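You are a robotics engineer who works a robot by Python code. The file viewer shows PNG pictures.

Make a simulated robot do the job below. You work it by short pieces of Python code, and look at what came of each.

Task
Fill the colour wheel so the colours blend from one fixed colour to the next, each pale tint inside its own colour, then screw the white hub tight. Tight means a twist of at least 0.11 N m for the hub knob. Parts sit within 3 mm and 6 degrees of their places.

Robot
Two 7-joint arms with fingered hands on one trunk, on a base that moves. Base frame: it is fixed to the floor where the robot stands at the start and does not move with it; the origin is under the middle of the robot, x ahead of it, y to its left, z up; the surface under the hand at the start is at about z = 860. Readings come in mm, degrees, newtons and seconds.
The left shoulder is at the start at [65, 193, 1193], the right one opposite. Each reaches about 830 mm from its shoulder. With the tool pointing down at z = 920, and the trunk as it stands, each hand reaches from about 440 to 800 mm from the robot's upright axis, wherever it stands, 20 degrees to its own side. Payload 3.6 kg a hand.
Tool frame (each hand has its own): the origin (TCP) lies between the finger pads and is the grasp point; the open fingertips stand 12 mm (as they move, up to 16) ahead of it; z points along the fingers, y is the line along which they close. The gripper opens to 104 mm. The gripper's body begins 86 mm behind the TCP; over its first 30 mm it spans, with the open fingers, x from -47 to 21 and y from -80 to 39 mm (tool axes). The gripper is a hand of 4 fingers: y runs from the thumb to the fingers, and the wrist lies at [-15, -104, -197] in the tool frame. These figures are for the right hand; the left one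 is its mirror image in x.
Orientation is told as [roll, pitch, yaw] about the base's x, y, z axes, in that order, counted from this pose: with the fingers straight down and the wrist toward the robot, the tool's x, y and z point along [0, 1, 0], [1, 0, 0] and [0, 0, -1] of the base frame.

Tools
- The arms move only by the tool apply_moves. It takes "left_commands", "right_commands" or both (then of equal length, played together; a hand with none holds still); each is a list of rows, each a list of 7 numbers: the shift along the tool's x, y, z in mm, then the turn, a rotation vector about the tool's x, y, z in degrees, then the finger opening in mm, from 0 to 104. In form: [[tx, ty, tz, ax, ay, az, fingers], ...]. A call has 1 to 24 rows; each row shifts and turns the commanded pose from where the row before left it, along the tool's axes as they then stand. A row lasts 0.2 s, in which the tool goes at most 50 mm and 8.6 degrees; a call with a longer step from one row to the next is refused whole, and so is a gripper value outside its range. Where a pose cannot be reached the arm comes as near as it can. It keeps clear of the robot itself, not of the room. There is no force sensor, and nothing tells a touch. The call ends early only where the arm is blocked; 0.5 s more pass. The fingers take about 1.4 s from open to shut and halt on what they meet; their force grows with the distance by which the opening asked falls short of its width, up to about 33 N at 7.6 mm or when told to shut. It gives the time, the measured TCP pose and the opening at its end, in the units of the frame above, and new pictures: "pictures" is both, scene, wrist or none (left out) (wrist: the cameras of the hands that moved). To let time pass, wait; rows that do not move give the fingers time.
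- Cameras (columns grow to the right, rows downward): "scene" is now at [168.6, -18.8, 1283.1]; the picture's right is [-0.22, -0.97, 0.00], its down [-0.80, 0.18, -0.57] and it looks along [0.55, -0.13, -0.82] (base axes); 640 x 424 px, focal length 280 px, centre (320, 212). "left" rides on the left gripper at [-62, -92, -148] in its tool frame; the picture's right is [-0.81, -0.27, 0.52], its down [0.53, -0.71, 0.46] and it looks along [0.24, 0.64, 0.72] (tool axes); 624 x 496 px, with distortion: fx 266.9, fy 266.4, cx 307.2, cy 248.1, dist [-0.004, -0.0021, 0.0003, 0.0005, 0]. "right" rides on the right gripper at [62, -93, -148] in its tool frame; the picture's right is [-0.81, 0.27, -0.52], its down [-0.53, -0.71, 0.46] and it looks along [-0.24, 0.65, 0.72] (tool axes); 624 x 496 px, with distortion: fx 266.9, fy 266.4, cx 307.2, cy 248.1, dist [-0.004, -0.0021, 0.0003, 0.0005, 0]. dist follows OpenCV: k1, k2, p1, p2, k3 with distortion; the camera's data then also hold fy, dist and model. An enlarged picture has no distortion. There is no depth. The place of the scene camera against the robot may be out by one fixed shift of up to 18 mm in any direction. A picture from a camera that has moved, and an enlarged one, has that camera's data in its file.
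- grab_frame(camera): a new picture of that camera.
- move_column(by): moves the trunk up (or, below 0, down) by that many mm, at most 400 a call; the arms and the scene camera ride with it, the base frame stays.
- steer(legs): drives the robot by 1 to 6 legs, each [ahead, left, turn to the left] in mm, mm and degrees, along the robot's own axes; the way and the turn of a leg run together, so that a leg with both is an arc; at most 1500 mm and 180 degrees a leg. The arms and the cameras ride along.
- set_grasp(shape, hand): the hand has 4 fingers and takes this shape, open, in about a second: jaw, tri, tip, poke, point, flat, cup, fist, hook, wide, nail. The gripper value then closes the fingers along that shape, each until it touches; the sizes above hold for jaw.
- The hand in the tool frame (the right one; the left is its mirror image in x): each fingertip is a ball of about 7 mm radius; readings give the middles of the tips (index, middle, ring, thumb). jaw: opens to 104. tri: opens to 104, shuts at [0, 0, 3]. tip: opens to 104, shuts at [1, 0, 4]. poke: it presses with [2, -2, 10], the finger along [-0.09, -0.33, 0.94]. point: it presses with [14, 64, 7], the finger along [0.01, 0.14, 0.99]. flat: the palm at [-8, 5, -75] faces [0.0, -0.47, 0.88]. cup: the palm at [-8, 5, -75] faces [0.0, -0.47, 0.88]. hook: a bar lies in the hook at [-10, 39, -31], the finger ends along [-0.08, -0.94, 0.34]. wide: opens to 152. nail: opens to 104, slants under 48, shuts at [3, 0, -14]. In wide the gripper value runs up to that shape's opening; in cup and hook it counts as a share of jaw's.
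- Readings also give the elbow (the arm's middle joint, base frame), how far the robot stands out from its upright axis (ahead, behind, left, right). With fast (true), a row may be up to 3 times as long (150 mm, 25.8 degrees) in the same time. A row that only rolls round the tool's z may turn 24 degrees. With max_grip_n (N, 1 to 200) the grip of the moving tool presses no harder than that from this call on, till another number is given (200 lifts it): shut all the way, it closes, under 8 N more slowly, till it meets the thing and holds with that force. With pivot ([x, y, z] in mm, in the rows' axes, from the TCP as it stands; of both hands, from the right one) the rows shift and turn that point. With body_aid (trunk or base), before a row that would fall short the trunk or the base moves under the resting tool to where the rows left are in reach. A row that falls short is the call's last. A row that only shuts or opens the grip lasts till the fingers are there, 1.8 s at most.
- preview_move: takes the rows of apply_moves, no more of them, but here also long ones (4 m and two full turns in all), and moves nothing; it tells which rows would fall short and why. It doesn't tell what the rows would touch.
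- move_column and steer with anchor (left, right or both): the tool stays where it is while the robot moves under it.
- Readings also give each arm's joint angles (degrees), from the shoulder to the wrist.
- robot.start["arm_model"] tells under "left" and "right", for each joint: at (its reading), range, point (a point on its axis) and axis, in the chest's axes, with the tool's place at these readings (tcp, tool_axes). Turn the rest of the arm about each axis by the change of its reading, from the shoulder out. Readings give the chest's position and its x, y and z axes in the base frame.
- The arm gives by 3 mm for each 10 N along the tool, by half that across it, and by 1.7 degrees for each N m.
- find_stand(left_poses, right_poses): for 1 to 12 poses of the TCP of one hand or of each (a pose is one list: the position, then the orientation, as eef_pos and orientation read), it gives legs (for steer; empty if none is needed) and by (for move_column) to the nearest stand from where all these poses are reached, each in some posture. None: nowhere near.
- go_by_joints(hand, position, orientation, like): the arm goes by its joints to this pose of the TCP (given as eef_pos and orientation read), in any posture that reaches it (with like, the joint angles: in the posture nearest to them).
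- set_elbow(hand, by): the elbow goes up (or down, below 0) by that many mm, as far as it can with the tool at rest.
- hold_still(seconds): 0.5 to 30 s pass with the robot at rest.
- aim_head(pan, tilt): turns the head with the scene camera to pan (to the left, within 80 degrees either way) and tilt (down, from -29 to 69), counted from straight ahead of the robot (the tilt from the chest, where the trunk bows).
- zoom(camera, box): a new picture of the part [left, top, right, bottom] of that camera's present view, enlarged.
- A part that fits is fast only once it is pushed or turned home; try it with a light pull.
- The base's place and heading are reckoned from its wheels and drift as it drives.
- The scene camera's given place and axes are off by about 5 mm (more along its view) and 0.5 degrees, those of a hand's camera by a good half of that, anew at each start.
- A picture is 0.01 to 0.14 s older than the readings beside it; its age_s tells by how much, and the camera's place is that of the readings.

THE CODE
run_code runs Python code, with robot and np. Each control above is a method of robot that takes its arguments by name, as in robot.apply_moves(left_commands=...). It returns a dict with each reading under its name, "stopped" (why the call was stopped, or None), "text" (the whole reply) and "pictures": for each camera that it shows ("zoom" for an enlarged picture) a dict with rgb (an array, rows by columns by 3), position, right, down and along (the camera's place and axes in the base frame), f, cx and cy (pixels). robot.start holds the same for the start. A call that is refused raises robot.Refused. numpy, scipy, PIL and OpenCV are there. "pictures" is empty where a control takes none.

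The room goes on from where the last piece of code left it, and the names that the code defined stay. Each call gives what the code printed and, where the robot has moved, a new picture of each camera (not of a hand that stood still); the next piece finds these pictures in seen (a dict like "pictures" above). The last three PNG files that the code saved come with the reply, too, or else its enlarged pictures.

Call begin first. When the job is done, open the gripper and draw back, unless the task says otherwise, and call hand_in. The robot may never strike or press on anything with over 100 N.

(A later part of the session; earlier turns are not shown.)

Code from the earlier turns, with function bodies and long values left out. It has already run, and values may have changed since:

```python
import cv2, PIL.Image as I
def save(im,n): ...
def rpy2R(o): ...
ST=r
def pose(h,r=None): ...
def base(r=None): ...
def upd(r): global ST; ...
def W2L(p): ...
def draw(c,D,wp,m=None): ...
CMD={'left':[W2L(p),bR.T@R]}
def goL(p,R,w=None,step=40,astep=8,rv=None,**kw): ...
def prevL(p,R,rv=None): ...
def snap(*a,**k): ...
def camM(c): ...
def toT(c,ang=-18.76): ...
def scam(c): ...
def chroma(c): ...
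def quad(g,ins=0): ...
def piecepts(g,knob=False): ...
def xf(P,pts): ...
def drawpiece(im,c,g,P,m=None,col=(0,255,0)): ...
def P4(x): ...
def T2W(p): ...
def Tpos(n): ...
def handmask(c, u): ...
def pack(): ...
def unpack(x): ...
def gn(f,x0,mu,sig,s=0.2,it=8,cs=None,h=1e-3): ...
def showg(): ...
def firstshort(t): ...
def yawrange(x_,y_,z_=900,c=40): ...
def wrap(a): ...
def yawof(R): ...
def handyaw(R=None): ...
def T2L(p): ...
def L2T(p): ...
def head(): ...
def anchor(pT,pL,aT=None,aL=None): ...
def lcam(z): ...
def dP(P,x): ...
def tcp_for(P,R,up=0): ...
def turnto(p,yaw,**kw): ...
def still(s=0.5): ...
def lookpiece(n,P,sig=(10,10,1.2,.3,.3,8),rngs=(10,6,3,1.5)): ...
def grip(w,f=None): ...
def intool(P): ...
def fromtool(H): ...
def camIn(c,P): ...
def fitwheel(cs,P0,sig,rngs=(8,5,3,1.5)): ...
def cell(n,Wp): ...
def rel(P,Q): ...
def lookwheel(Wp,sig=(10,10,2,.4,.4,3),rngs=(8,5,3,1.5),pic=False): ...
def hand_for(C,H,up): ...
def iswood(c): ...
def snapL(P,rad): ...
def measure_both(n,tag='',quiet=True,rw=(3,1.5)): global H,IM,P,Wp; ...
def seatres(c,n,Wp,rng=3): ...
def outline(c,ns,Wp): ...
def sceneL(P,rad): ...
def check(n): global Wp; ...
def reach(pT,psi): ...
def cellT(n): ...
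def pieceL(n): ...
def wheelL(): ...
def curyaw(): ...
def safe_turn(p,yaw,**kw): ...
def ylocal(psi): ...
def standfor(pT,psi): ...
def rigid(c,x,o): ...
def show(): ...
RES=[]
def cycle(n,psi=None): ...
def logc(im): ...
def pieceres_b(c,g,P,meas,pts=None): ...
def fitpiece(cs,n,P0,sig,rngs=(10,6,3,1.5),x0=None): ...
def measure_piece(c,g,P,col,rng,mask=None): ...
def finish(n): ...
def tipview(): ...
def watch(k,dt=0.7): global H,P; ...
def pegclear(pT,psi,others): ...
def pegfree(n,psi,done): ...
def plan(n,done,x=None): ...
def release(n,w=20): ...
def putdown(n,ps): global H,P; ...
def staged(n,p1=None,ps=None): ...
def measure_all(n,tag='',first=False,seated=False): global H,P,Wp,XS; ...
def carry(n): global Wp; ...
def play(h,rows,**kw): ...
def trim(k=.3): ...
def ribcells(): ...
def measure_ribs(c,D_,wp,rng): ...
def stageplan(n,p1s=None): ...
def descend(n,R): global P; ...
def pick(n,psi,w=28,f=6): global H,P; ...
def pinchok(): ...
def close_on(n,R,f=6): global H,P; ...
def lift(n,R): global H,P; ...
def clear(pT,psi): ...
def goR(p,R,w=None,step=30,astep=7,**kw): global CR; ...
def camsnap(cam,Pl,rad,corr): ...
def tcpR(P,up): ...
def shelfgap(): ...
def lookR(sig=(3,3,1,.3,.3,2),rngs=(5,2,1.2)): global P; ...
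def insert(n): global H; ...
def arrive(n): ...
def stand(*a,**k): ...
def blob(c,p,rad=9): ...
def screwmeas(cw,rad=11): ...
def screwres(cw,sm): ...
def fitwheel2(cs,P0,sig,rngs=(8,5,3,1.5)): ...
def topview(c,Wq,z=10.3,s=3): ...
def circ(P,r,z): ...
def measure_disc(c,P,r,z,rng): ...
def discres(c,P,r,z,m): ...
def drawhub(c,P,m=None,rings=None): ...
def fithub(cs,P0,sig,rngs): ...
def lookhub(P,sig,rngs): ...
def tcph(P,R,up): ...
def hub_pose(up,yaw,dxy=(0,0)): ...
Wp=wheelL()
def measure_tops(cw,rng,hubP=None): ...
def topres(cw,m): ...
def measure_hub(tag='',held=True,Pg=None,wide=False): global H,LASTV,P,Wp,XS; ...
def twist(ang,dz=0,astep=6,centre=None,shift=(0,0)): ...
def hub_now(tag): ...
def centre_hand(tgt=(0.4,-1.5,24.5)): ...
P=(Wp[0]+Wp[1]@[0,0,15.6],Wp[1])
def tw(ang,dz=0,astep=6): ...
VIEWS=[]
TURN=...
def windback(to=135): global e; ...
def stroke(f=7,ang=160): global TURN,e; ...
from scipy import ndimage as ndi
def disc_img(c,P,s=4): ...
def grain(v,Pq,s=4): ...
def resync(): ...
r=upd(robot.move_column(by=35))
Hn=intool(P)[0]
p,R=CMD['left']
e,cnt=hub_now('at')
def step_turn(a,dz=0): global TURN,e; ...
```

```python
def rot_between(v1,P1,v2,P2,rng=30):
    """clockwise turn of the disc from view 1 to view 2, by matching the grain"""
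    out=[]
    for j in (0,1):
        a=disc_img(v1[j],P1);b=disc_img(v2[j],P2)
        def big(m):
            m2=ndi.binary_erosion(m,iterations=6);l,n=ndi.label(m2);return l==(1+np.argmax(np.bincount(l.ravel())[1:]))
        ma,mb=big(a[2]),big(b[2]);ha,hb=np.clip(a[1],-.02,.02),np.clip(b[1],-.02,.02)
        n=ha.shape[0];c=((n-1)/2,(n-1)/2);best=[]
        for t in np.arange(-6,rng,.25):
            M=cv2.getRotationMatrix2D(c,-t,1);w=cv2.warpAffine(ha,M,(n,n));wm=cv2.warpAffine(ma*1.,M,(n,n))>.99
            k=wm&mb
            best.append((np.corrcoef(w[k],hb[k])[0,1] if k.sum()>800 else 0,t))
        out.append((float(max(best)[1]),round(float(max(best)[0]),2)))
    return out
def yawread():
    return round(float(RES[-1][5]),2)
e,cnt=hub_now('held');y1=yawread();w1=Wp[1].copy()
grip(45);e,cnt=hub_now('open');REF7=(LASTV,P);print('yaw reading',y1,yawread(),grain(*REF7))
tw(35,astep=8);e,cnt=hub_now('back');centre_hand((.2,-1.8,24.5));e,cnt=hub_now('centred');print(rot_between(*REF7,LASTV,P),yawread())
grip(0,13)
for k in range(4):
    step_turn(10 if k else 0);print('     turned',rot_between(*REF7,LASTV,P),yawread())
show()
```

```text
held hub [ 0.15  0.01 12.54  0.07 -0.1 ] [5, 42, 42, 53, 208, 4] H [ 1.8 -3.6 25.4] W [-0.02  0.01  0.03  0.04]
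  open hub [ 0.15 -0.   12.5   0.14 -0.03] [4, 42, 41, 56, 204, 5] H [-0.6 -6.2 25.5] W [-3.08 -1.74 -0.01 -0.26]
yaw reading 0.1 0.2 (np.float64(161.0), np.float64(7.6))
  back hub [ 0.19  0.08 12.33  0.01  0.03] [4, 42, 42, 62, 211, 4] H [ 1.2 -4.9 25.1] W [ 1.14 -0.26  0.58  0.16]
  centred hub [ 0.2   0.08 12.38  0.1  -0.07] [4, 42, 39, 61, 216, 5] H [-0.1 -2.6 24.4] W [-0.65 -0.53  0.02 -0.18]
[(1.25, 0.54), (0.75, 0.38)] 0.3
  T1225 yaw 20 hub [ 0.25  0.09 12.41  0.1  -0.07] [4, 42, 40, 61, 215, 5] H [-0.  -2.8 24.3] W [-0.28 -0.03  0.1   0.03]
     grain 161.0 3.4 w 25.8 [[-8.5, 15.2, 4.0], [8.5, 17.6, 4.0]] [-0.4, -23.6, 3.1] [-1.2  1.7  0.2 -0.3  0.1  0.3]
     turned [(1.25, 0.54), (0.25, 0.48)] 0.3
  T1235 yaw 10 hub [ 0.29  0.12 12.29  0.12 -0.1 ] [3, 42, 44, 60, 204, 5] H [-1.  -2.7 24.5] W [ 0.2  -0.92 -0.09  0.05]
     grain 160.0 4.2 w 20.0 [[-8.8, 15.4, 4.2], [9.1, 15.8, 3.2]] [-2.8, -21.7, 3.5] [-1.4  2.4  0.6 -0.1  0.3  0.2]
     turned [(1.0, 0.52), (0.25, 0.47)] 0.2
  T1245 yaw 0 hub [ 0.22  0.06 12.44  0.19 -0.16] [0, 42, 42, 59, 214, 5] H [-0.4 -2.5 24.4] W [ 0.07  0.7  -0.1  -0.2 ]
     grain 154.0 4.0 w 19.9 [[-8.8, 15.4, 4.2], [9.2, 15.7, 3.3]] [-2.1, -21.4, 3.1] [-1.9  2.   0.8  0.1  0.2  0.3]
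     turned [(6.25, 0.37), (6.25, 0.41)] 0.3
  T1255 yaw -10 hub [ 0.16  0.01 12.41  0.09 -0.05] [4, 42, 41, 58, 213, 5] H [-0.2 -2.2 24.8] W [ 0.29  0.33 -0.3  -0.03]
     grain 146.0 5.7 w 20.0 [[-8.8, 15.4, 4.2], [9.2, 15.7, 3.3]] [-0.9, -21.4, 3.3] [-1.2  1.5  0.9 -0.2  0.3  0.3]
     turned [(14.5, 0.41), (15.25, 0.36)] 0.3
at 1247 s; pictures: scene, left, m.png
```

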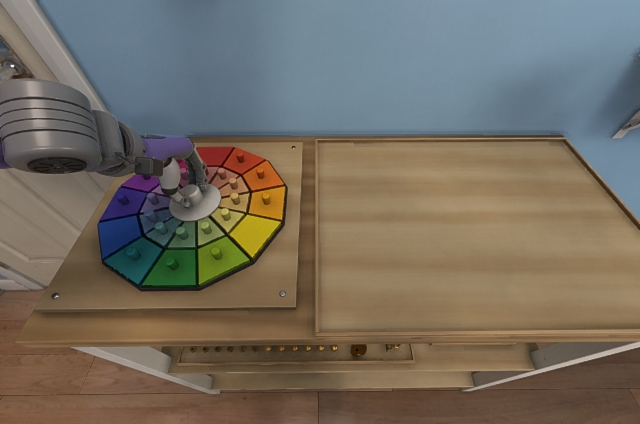

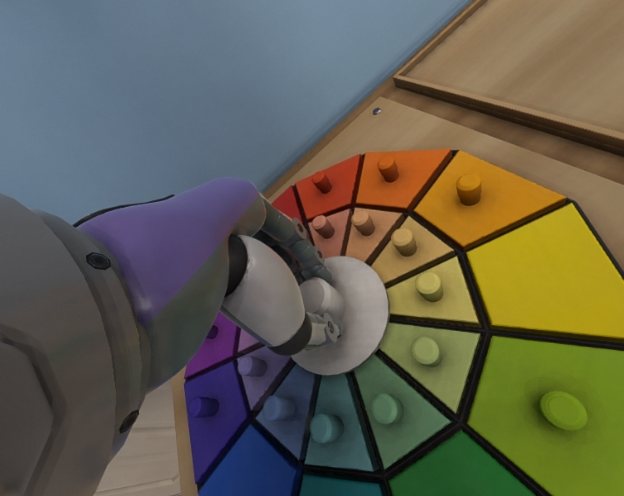

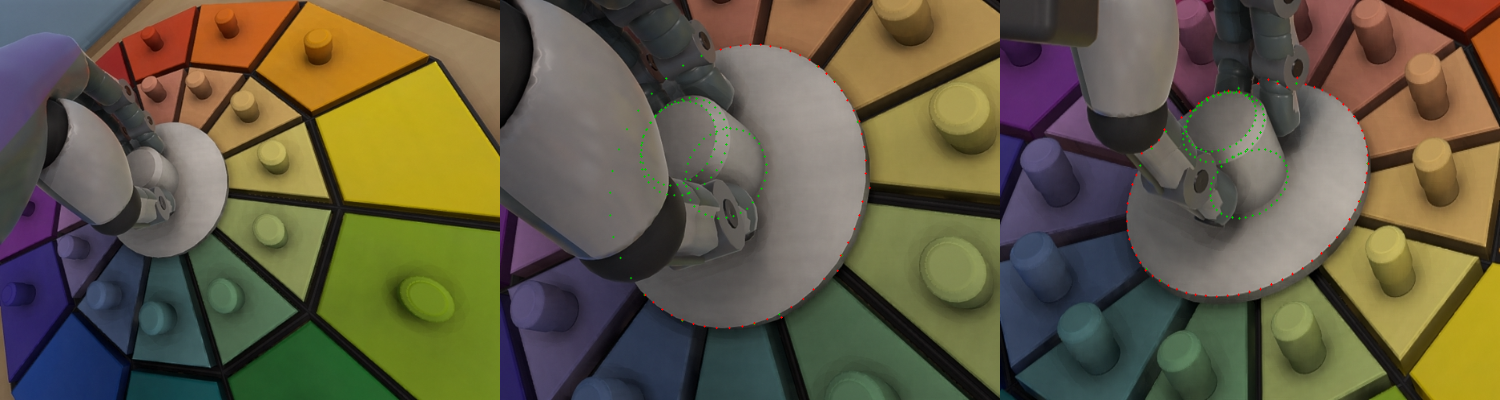

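```python
step_turn(10);print('     turned',rot_between(*REF7,LASTV,P,50),yawread())
grip(45);e,cnt=hub_now('open');print(yawread(),grain(LASTV,P),rot_between(*REF7,LASTV,P,50));REF13=(LASTV,P)
tw(60,astep=8);e,cnt=hub_now('back');centre_hand((.2,-2.3,24.5));e,cnt=hub_now('centred');print(yawread())
grip(0,13);still(1.0)
for k in range(6):
    step_turn(10 if k else 0);print('     turned',rot_between(*REF13,LASTV,P,60),yawread())
show()
```

```text
T1265 yaw -20 hub [ 0.11 -0.   12.6   0.12 -0.1 ] [6, 42, 39, 54, 211, 4] H [ 2.5 -3.  25.1] W [ 0.15  2.81 -0.47  0.07]
     grain 144.0 6.2 w 20.8 [[-9.2, 12.4, 3.8], [9.2, 15.7, 3.3]] [-1.1, -22.4, 2.8] [-3.6 -1.4  0.5 -0.3  0.1  0.1]
     turned [(16.5, 0.43), (17.75, 0.36)] 0.1
  open hub [ 0.12 -0.   12.55  0.12 -0.17] [6, 42, 39, 54, 210, 5] H [ 0.5 -2.7 25.1] W [-0.42 -1.96 -0.01  0.26]
0.1 (np.float64(143.0), np.float64(6.5)) [(16.25, 0.42), (17.5, 0.29)]
  back hub [ 0.17  0.07 12.38  0.08 -0.02] [6, 42, 41, 63, 207, 5] H [-0.6 -2.1 25.2] W [ 0.8  -1.09  0.06 -0.17]
  centred hub [ 0.14  0.07 12.38  0.09 -0.08] [6, 42, 37, 63, 210, 4] H [ 0.3 -1.4 23.5] W [0.67 0.68 0.96 0.21]
-0.0
  T1265 yaw 40 hub [ 0.14  0.06 12.43  0.09 -0.08] [6, 42, 38, 62, 209, 4] H [ 0.4 -1.4 23.7] W [-0.08 -0.   -0.16  0.02]
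     grain 144.0 5.1 w 20.3 [[-9.0, 16.8, 3.6], [9.2, 17.9, 3.3]] [-0.4, -21.3, 2.9] [-2.7 -0.5  1.7  0.1  0.1 -0. ]
     turned [(2.5, 0.46), (-0.5, 0.46)] -0.0
  T1275 yaw 30 hub [ 0.26  0.13 12.24  0.16 -0.08] [1, 42, 40, 63, 212, 5] H [ 0.1 -1.4 23.8] W [ 0.18 -0.38  0.05 -0.16]
     grain 145.0 5.1 w 20.3 [[-8.1, 15.8, 3.3], [9.9, 17.6, 3.3]] [-2.4, -20.4, 3.7] [-3.  -0.4  1.6  0.3  0.2  0.3]
     turned [(2.0, 0.52), (-0.5, 0.42)] 0.3
  T1285 yaw 20 hub [ 0.14  0.02 12.39  0.05 -0.03] [4, 42, 40, 62, 214, 5] H [ 1.8 -1.7 23.5] W [-0.72  1.46  0.12 -0.11]
     grain 145.0 4.8 w 20.6 [[-8.1, 14.9, 3.2], [9.9, 17.6, 3.3]] [-3.6, -19.9, 3.4] [-0.9 -0.5  0.1  0.   0.2 -0. ]
     turned [(2.0, 0.5), (-0.25, 0.43)] -0.0
  T1295 yaw 10 hub [ 0.24  0.02 12.35  0.08 -0.06] [5, 42, 41, 63, 209, 5] H [ 3.8 -2.5 23.7] W [-0.91  1.93 -0.14 -0.62]
     grain 145.0 4.7 w 19.5 [[-8.2, 12.6, 2.6], [9.9, 17.6, 3.3]] [-3.9, -18.9, 3.3] [-0.1 -2.5 -0.3 -0.3  0.3  0.3]
     turned [(2.25, 0.49), (0.25, 0.46)] 0.3
  T1305 yaw 0 hub [ 0.21  0.07 12.42  0.1  -0.12] [2, 42, 40, 57, 209, 5] H [ 4.3 -2.3 23.8] W [ 0.89  0.44 -0.16  0.62]
     grain 145.0 4.4 w 19.1 [[-8.9, 12.8, 3.0], [9.9, 17.6, 3.3]] [-3.9, -18.9, 3.3] [-2.5 -2.8  0.5 -0.3  0.2  0. ]
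     turned [(0.75, 0.59), (0.25, 0.54)] 0.0
  T1315 yaw -10 hub [ 0.08 -0.07 12.58  0.07 -0.11] [5, 42, 40, 56, 207, 5] H [ 5.4 -2.3 24.4] W [ 1.06  1.26 -0.74  0.09]
     grain 144.0 4.9 w 18.3 [[-8.9, 11.9, 2.6], [8.2, 16.7, 4.9]] [-3.2, -18.7, 2.6] [-2.  -3.9  1.6 -0.5  0.4  0.1]
     turned [(0.5, 0.52), (-0.5, 0.47)] 0.1
at 1259 s; pictures: scene, left, m.png
```

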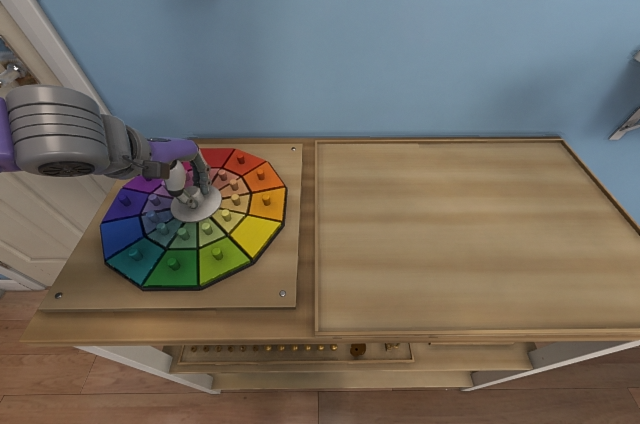

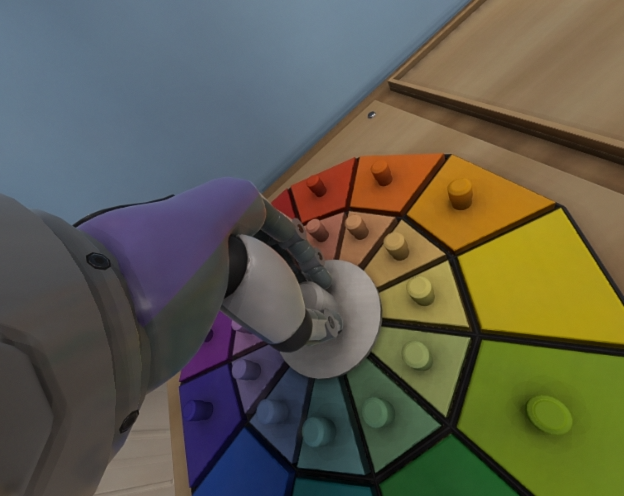

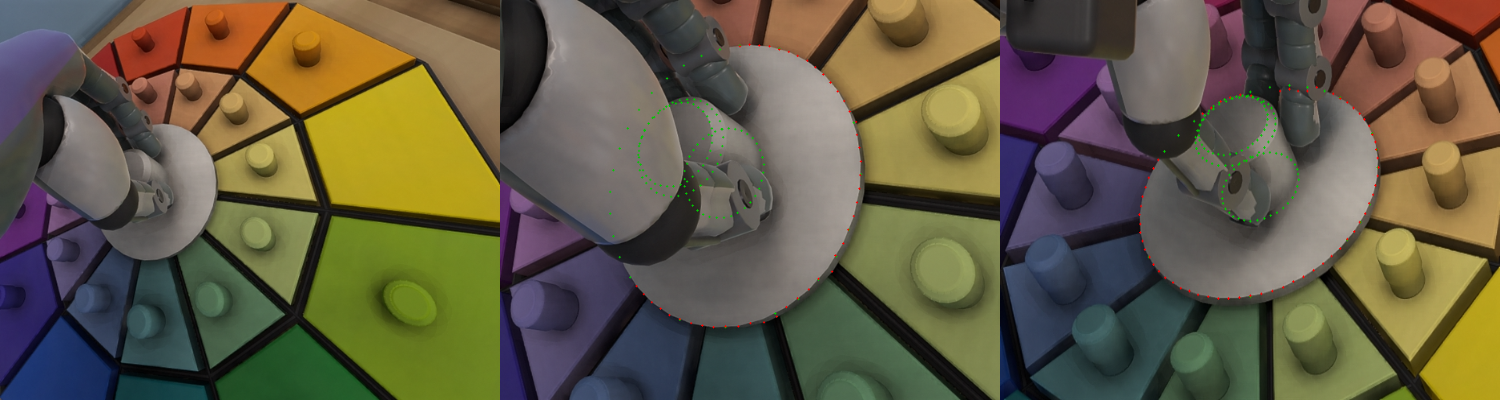

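```python
grip(45);tw(10);e,cnt=hub_now('open');print(grain(LASTV,P));centre_hand((.2,-2.0,23));e,cnt=hub_now('centred')
p,R=CMD['left'];goL(p+[0,0,-2],R);goL(p,R);still(.5);e,cnt=hub_now('ready')
grip(0,13);still(1.0)
LOG=[]
p0,R=CMD['left'];p0=p0.copy()
for k in range(6):
    if k: goL(p0+[0,0,1.5*k],R)
    e,cnt=hub_now(f'pull {1.5*k}');print('    ',RES[-1].round(1),ST['left_fingertips'][:2],ST['left_fingertips'][3]);LOG.append((1.5*k,intool(P)[0][2],RES[-1][2]))
grip(45);still(.5);e,cnt=hub_now('released');print(RES[-1].round(1),grain(LASTV,P))
```

```text
open hub [ 0.22  0.08 12.41  0.23 -0.17] [1, 42, 40, 56, 213, 5] H [ 1.  -3.  23.7] W [-1.8  -4.52  0.84  0.14]
(np.float64(144.0), np.float64(4.0))
  centred hub [ 0.24  0.1  12.36  0.23 -0.14] [1, 42, 40, 58, 214, 5] H [ 0.6 -2.5 23.7] W [-0.55  0.33 -0.67 -0.06]
  ready hub [ 0.16  0.04 12.49  0.2  -0.13] [1, 42, 40, 57, 213, 5] H [-0.1 -1.9 22.9] W [ 0.67 -0.68  0.65  0.01]
  pull 0.0 hub [ 0.19  0.07 12.41  0.13 -0.12] [0, 42, 41, 60, 214, 4] H [-0.3 -1.8 22.8] W [ 0.15 -0.18  0.19 -0.05]
     [-1.7  0.4 -0.7  0.2  0.3  0.1] [[-9.3, 14.5, 4.4], [7.9, 17.4, 2.6]] [-0.6, -21.1, 3.1]
  pull 1.5 hub [ 0.24  0.07 12.39  0.18 -0.16] [0, 42, 42, 58, 213, 5] H [-0.2 -1.7 22.8] W [-0.03  0.02  1.51  0.  ]
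     [-1.4  0.6 -1.9  0.3  0.3  0.1] [[-9.3, 14.5, 4.4], [7.9, 17.4, 2.6]] [-0.6, -21.1, 3.1]
  pull 3.0 hub [ 0.21  0.05 12.5   0.18 -0.14] [1, 42, 40, 59, 214, 5] H [-0.4 -1.6 23.2] W [ 0.22 -0.13  1.04  0.02]
     [-2.6  0.5 -1.4  0.2  0.4  0.1] [[-9.5, 15.5, 3.1], [7.6, 17.0, 3.9]] [-0.6, -21.1, 3.1]
  pull 4.5 hub [ 0.23  0.04 12.44  0.13 -0.17] [1, 42, 41, 61, 215, 5] H [-0.5 -1.5 24.5] W [ 0.   -0.09  0.25  0.01]
     [-1.5  2.5 -3.8  0.2  0.3  0.1] [[-9.5, 15.5, 3.1], [7.6, 17.0, 3.9]] [-1.0, -20.8, 3.4]
  pull 6.0 hub [ 0.23  0.04 12.47  0.18 -0.17] [1, 42, 42, 62, 212, 5] H [-0.5 -1.6 25.7] W [-0.01  0.02  0.26  0.08]
     [-1.4  0.7 -2.8  0.2  0.3 -0. ] [[-9.4, 15.4, 3.4], [7.6, 17.0, 3.9]] [-1.0, -20.8, 3.4]
  pull 7.5 hub [ 0.24  0.02 12.44  0.16 -0.09] [1, 42, 41, 61, 213, 4] H [-0.6 -1.6 27. ] W [-0.08 -0.17  0.22 -0.01]
     [-2.   0.9 -3.7  0.2  0.3 -0. ] [[-9.4, 15.4, 3.4], [7.6, 17.0, 3.9]] [-1.0, -20.8, 3.4]
  released hub [ 0.21  0.01 12.38  0.11 -0.08] [1, 42, 43, 62, 220, 3] H [-0.6 -1.6 30.2] W [ 0.07  0.11 -3.1  -0.06]
[-2.   2.4 -1.5  0.2  0.3  0.1] (np.float64(144.0), np.float64(4.9))
at 1270 s; pictures: scene, left, 2921_zoom.png, 2923_zoom.png, 2925_zoom.png
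```

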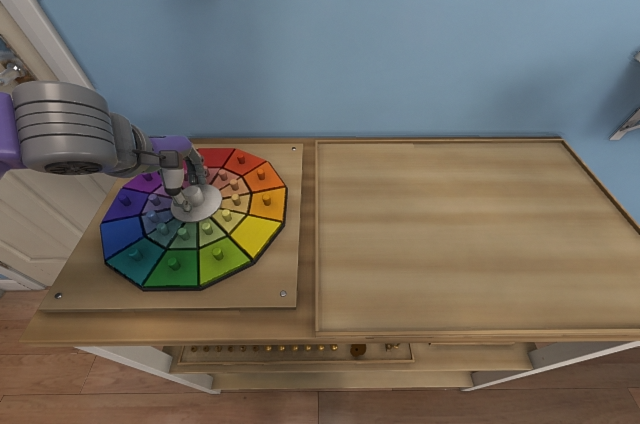

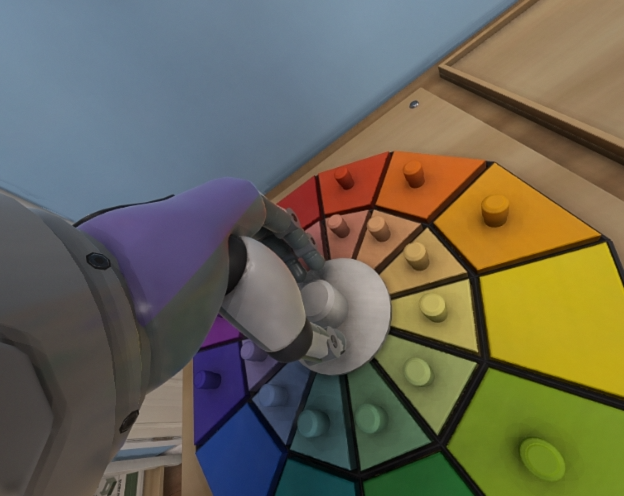

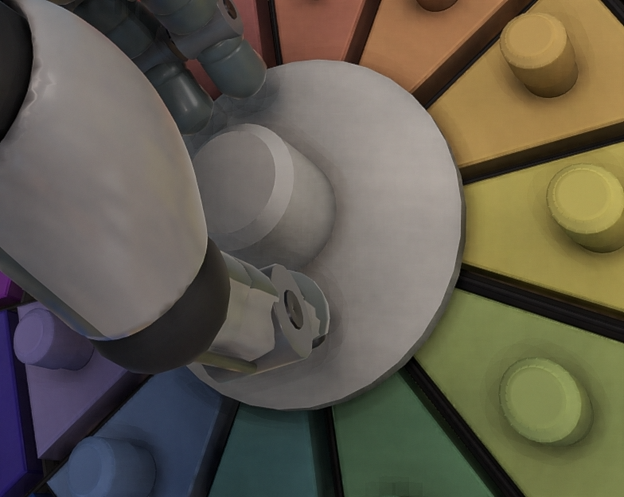

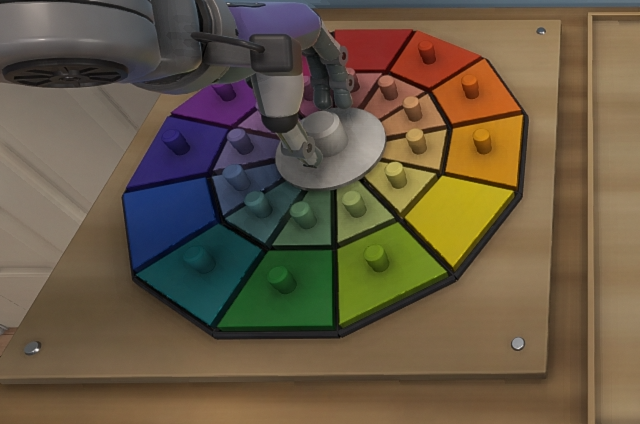

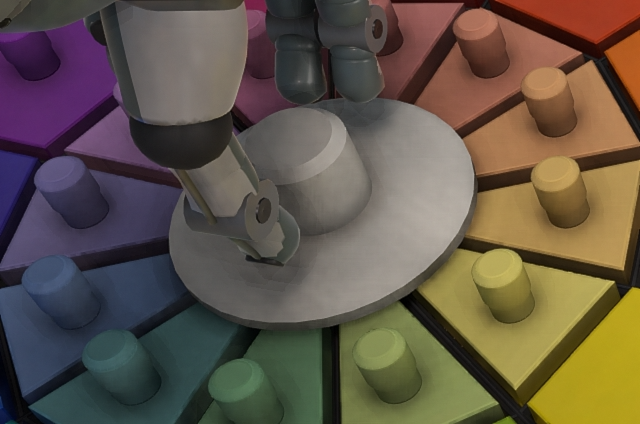

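```python
REF13=(LASTV,P)
p,R=CMD['left'];goL(p+[0,0,-6],R)
tw(40,astep=8);e,cnt=hub_now('back');centre_hand((-.3,-2.0,24));e,cnt=hub_now('centred');print(yawread())
grip(0,22);still(1.0)
for k in range(6):
    step_turn(10 if k else 0);print('     turned',rot_between(*REF13,LASTV,P,60),yawread())
show()
```

```text
back hub [ 0.16  0.06 12.38  0.09 -0.08] [6, 42, 39, 63, 210, 5] H [-1.3 -1.1 24.6] W [ 1.15  0.25 -0.49  0.62]
  centred hub [ 0.18  0.11 12.39  0.12 -0.04] [6, 42, 41, 64, 208, 5] H [-0.1 -1.8 24. ] W [-0.03  0.22 -0.04 -0.62]
0.1
  T1315 yaw 40 hub [ 0.18  0.09 12.35  0.07 -0.11] [6, 42, 39, 62, 211, 5] H [ 0.5 -1.1 23.5] W [0.14 1.   0.6  0.14]
     grain 145.0 4.5 w 19.5 [[-8.8, 14.9, 3.8], [8.9, 16.8, 4.3]] [1.0, -20.1, 3.4] [-2.5  0.1 -2.  -0.1  0.   0. ]
     turned [(1.5, 0.44), (-0.25, 0.38)] 0.0
  T1325 yaw 30 hub [ 0.18  0.11 12.3   0.09 -0.  ] [0, 42, 40, 64, 212, 5] H [-0.7 -1.6 23.4] W [ 0.37 -1.49  0.15 -0.42]
     grain 144.0 4.7 w 19.4 [[-9.4, 15.9, 3.7], [9.8, 16.0, 3.8]] [-3.6, -19.8, 2.4] [-1.3  1.7 -0.5  0.   0.4  0.3]
     turned [(1.5, 0.45), (0.25, 0.36)] 0.3
  T1335 yaw 20 hub [ 0.19  0.05 12.47  0.09 -0.05] [4, 42, 40, 62, 214, 5] H [ 0.8 -1.9 23.3] W [-0.93  1.2  -0.15  0.22]
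     grain 144.0 4.8 w 18.8 [[-9.1, 15.1, 3.0], [9.8, 16.0, 3.8]] [-3.6, -19.8, 2.4] [-2.  -0.9  0.4 -0.   0.1  0.1]
     turned [(1.0, 0.57), (0.5, 0.45)] 0.1
  T1345 yaw 10 hub [ 0.22  0.04 12.27  0.05 -0.03] [6, 42, 40, 63, 213, 5] H [ 3.6 -2.1 23.6] W [-0.58  2.75 -0.03 -0.22]
     grain 145.0 3.9 w 18.2 [[-9.1, 13.1, 3.1], [7.2, 16.9, 4.7]] [-4.8, -19.2, 3.0] [-1.5 -2.7 -0.3 -0.1  0.2  0.1]
     turned [(1.0, 0.54), (0.5, 0.39)] 0.1
  T1355 yaw 0 hub [ 0.1  -0.04 12.5  -0.01  0.01] [3, 42, 39, 55, 206, 5] H [ 6.9 -1.6 22.9] W [1.22 3.44 0.45 0.11]
     grain 145.0 4.3 w 19.2 [[-9.0, 9.7, 2.0], [9.3, 17.6, 3.1]] [-3.0, -17.7, 1.3] [-2.6 -6.  -0.9 -0.2  0.2 -0.1]
     turned [(0.25, 0.58), (0.25, 0.55)] -0.1
  T1365 yaw -10 hub [ 0.13 -0.02 12.6   0.07 -0.16] [5, 42, 38, 56, 211, 5] H [ 7.6 -1.8 22.7] W [ 1.11  0.56  0.06 -0.  ]
     grain 145.0 5.1 w 18.9 [[-7.9, 10.6, 2.3], [9.5, 17.7, 4.3]] [-3.3, -16.2, 2.0] [-2.8 -5.9 -0.9 -0.6  0.2  0. ]
     turned [(-0.25, 0.53), (0.75, 0.41)] 0.0
at 1280 s; pictures: scene, left, m.png
```

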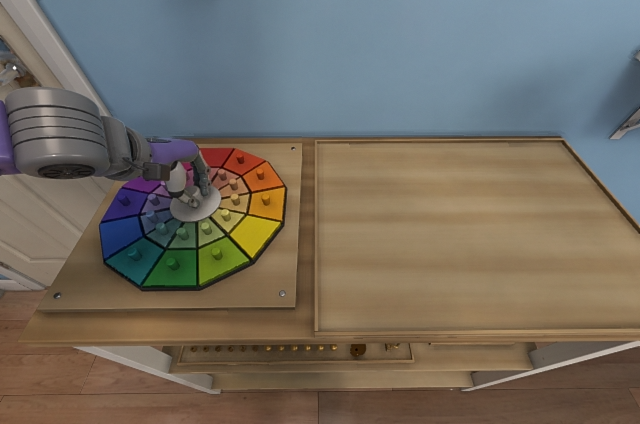

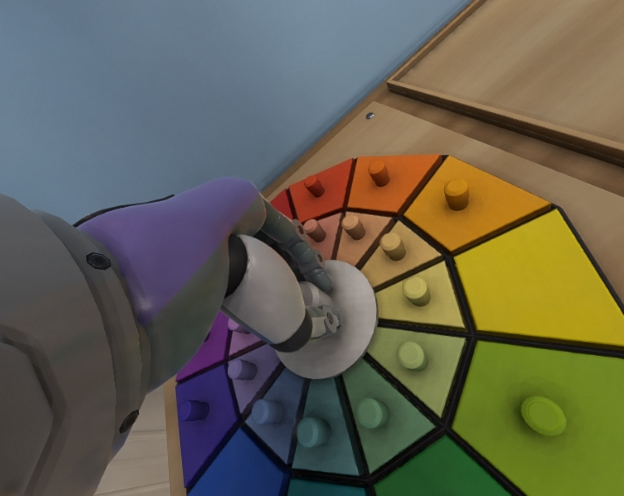

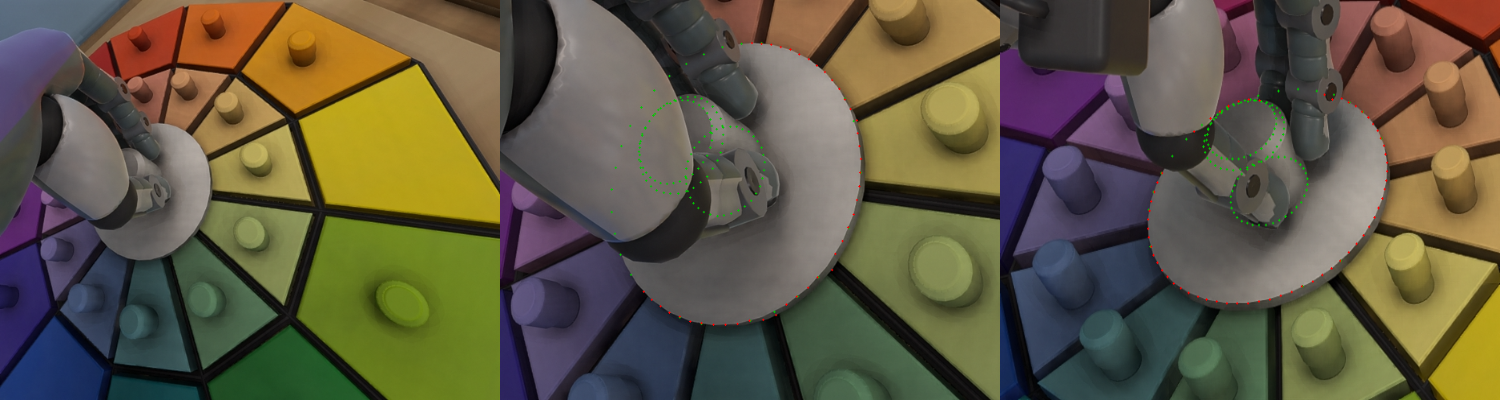

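```python
grip(45);tw(10);e,cnt=hub_now('open');print(grain(LASTV,P));centre_hand((.2,-2.0,22));e,cnt=hub_now('centred')
p,R=CMD['left'];goL(p+[0,0,-2],R);goL(p,R);still(.5);e,cnt=hub_now('ready')
grip(0,22);still(1.0)
p0,R=CMD['left'];p0=p0.copy()
for k in range(5):
    if k: goL(p0+[0,0,2*k],R)
    e,cnt=hub_now(f'pull {2*k}');print('    ',RES[-1].round(1),ST['left_width'],ST['left_fingertips'][:2],ST['left_fingertips'][3])
grip(45);still(.5);e,cnt=hub_now('released');print(RES[-1].round(1),grain(LASTV,P));show()
```

```text
open hub [ 0.26  0.11 12.37  0.24 -0.15] [0, 42, 40, 57, 209, 5] H [ 0.  -3.2 23.8] W [-2.82 -7.59 -0.88 -0.01]
(np.float64(145.0), np.float64(4.1))
  centred hub [ 0.2   0.06 12.45  0.18 -0.18] [1, 42, 40, 56, 213, 5] H [ 0.6 -2.5 22.8] W [-0.44  0.45 -0.86  0.  ]
  ready hub [ 0.2   0.07 12.43  0.21 -0.21] [0, 42, 39, 56, 212, 4] H [-0.1 -2.2 22.4] W [ 0.26 -0.77  0.4   0.02]
  pull 0 hub [ 0.21  0.02 12.44  0.13 -0.16] [1, 42, 39, 58, 213, 4] H [ 0.5 -2.6 22.6] W [-0.42  0.73 -0.16  0.1 ]
     [-1.3  1.6  0.8 -0.2  0.3  0.1] 17.6 [[-8.4, 13.5, 3.7], [10.3, 15.6, 3.3]] [0.0, -21.0, 2.6]
  pull 2 hub [ 0.16  0.03 12.48  0.15 -0.08] [1, 42, 41, 58, 214, 4] H [ 0.5 -2.5 22.8] W [ 0.23 -0.09  1.72 -0.02]
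     [-0.3  0.3 -0.3 -0.2  0.2  0.1] 17.4 [[-8.0, 15.3, 3.4], [10.3, 15.6, 3.3]] [0.0, -21.0, 2.6]
  pull 4 hub [ 0.2   0.02 12.39  0.15 -0.11] [1, 42, 42, 59, 213, 5] H [ 0.5 -2.4 23. ] W [ 0.01  0.03  1.87 -0.01]
     [-1.4  0.7 -2.1 -0.2  0.2  0.1] 17.3 [[-9.0, 14.4, 4.4], [10.3, 15.6, 3.3]] [0.0, -21.0, 2.6]
  pull 6 hub [ 0.22  0.06 12.4   0.14 -0.15] [1, 42, 42, 59, 213, 5] H [ 0.5 -2.3 23.5] W [ 0.11 -0.05  1.49 -0.02]
     [-1.5  0.8 -3.6 -0.2  0.2  0.1] 16.8 [[-9.0, 14.4, 4.4], [9.4, 16.4, 5.4]] [0.0, -21.0, 2.6]
  pull 8 hub [ 0.2   0.06 12.42  0.12 -0.11] [1, 42, 39, 60, 216, 5] H [ 0.4 -2.4 25.2] W [-0.04 -0.1   0.35 -0.  ]
     [-0.7  0.3 -4.7 -0.1  0.2  0.2] 16.8 [[-7.3, 15.4, 3.7], [10.3, 14.9, 5.1]] [0.0, -21.0, 2.6]
  released hub [ 0.21  0.04 12.41  0.11 -0.09] [1, 42, 40, 63, 217, 5] H [ 0.5 -2.3 30.2] W [ 0.02  0.14 -4.98 -0.06]
[-1.6 -0.2 -1.2 -0.1  0.2  0.2] (np.float64(144.0), np.float64(4.5))
at 1291 s; pictures: scene, left, m.png
```

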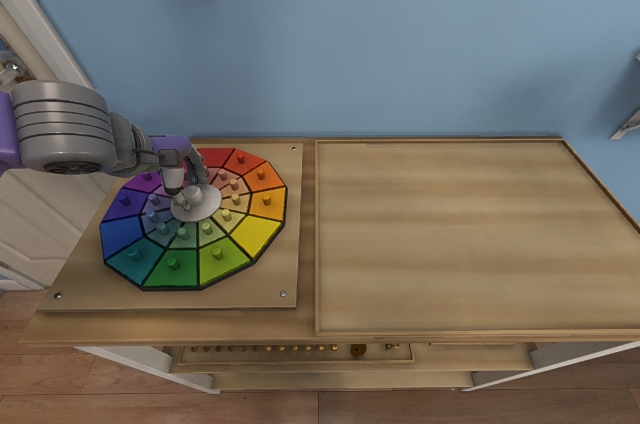

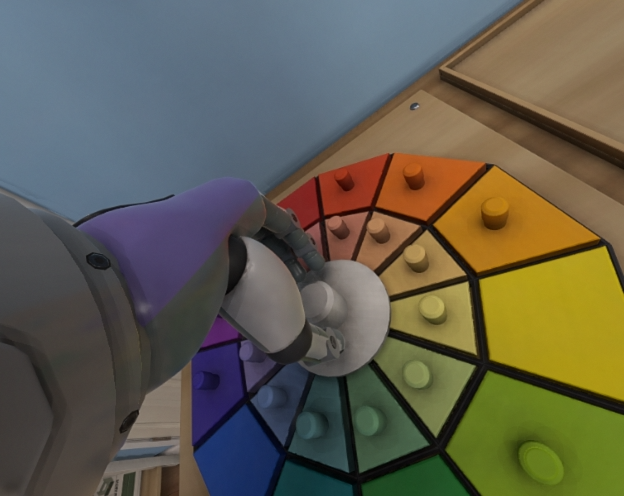

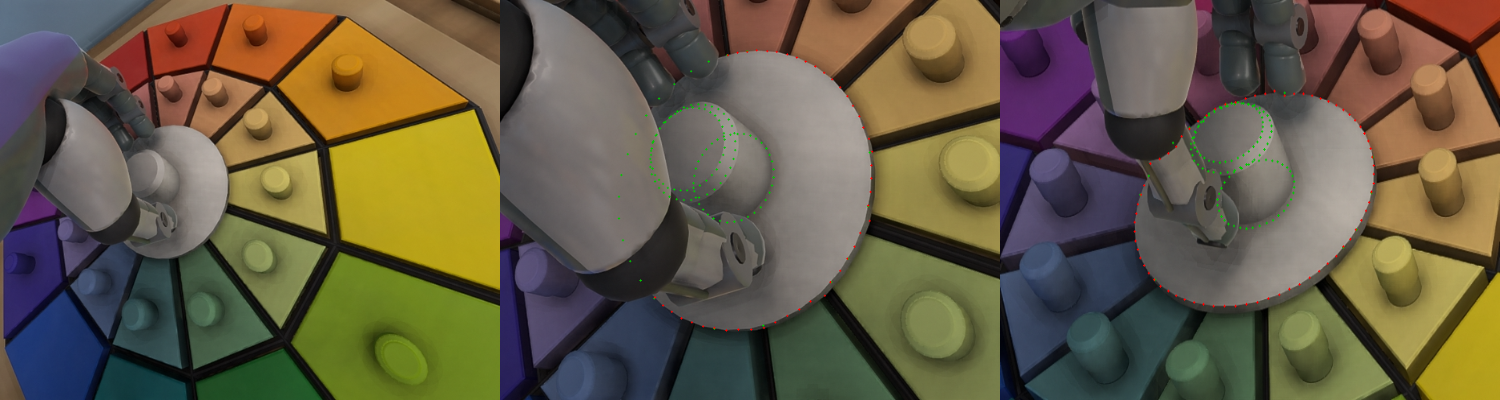

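```python
p,R=CMD['left'];goL(p+[0,0,30],R,step=10);goL(p+[0,0,90],R,step=25)
resync()
safe_turn(Wp[0]+[-10,70,240],0);still(.5)
e,cnt=hub_now('final')
c=snapL(Wp[0],170)
save(topview(c,Wp),'top.png');show()
```

```text
final hub [ 0.28  0.14 12.17  0.12 -0.1 ] [29, 42, 72, 69, 333, 7] H [-70.4   8.4 226.4] W [-1.87 -0.59  1.48  0.44]
at 1295 s; pictures: scene, left, top.png, m.png
```

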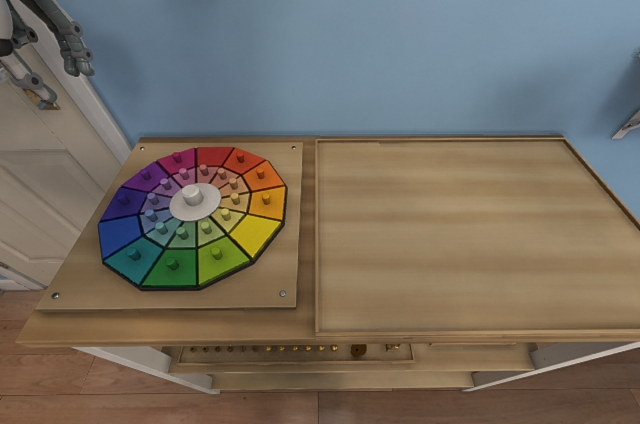

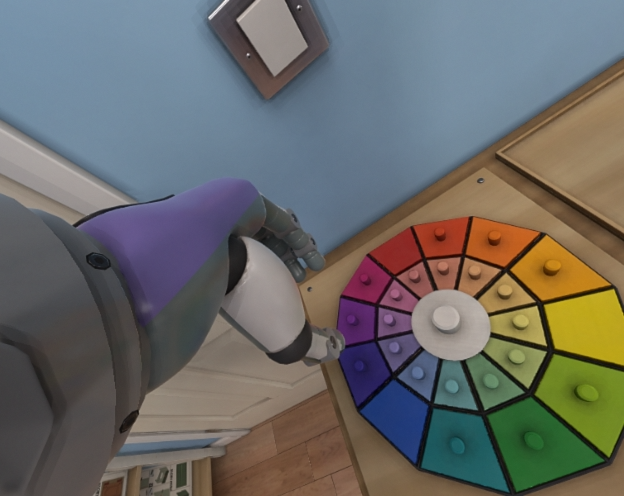

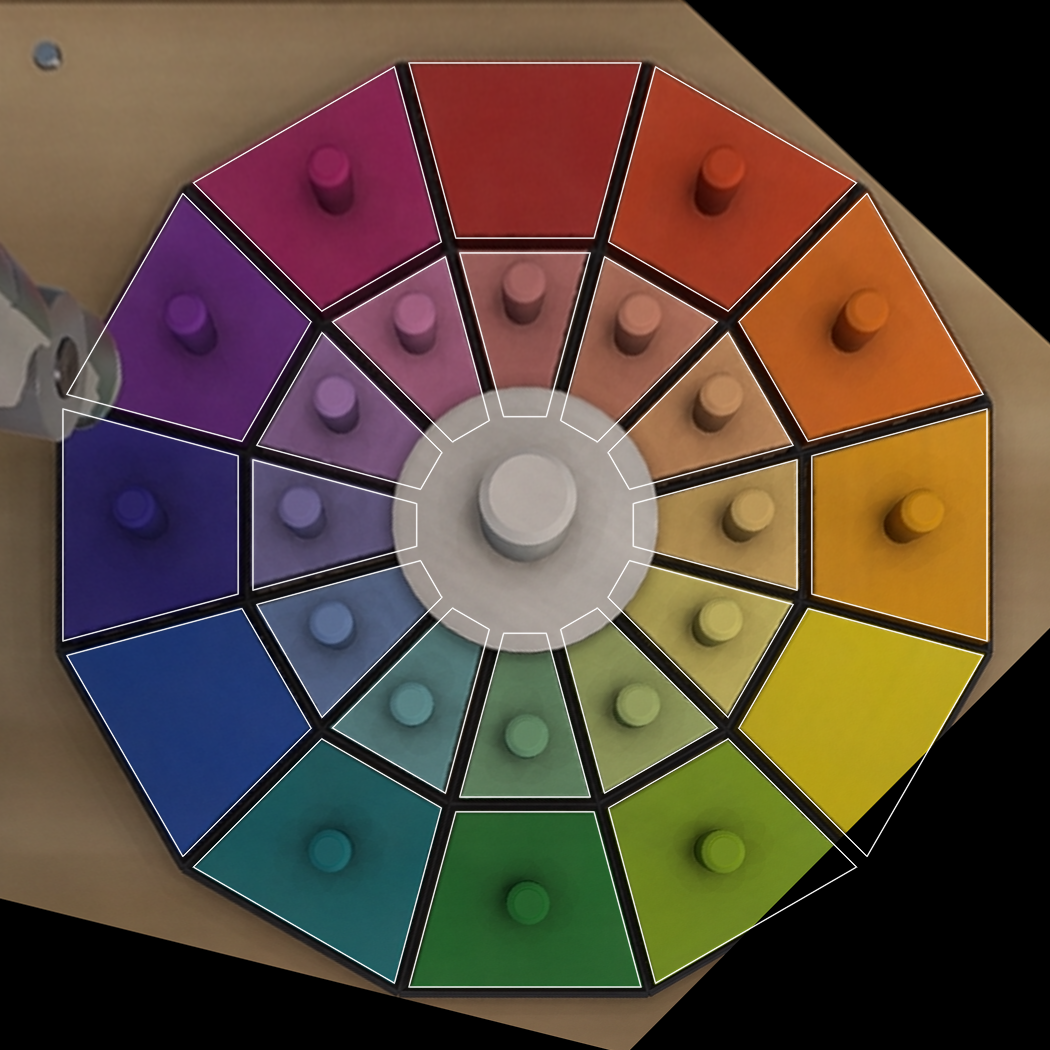

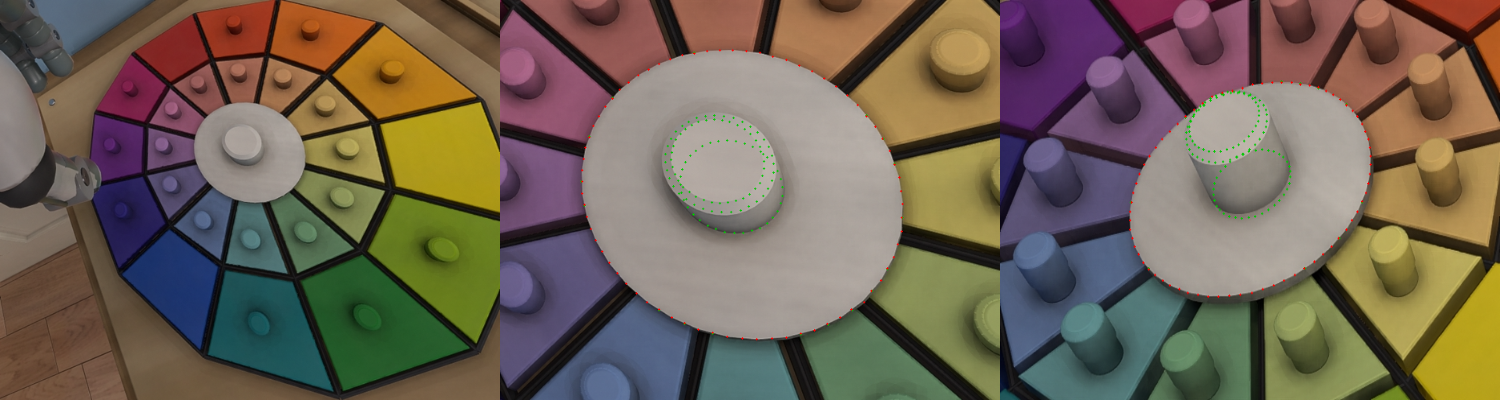

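```python
p,R=CMD['left']
tgt=np.array([380,330,1130.]);print(p,prevL(tgt,R)[:120])
safe_turn(tgt,0,w=60);still(1.0)
a=sceneL(Wp[0]+[0,0,12],190);b=sceneL(Wp[0]+[0,0,14],62)
save(np.hstack([a['rgb'],b['rgb']]),'fin.png')
print(ST['left_eef_pos'],ST['right_eef_pos'],ST['left_width'],ST['right_width'])
```

```text
[ 488.13  279.7  1113.39] every row is in reach
left fingertips at the last pose, as now bent (base frame): [[759.0, 301.0, 1127.0], [769.0, 317.0
[738.9, 324.2, 1129.4] [196.1, -321.9, 1165.8] 58.9 27.2
at 1297 s; pictures: scene, left, fin.png
```

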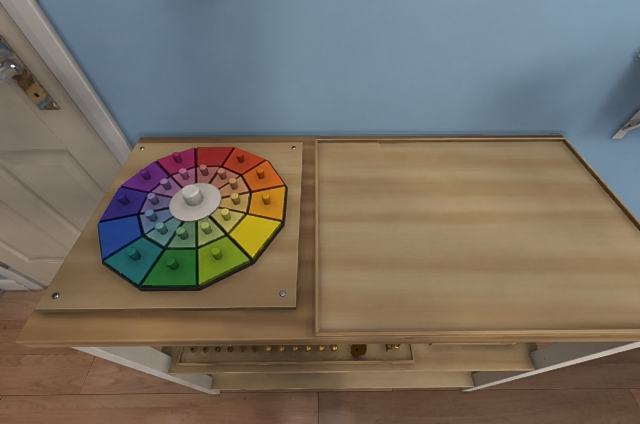

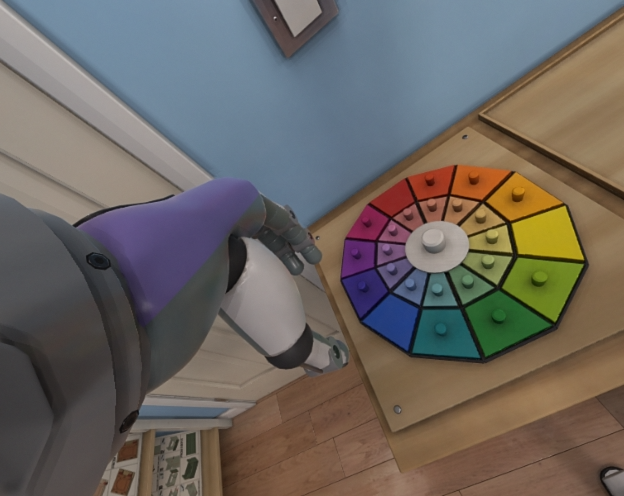

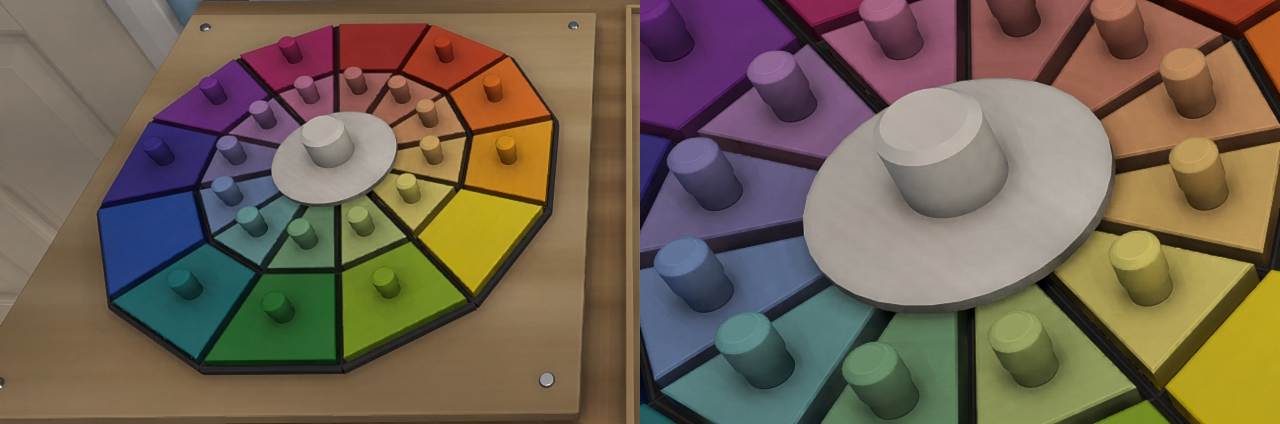

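Request:
hand_in()

```text
Handed in.
```

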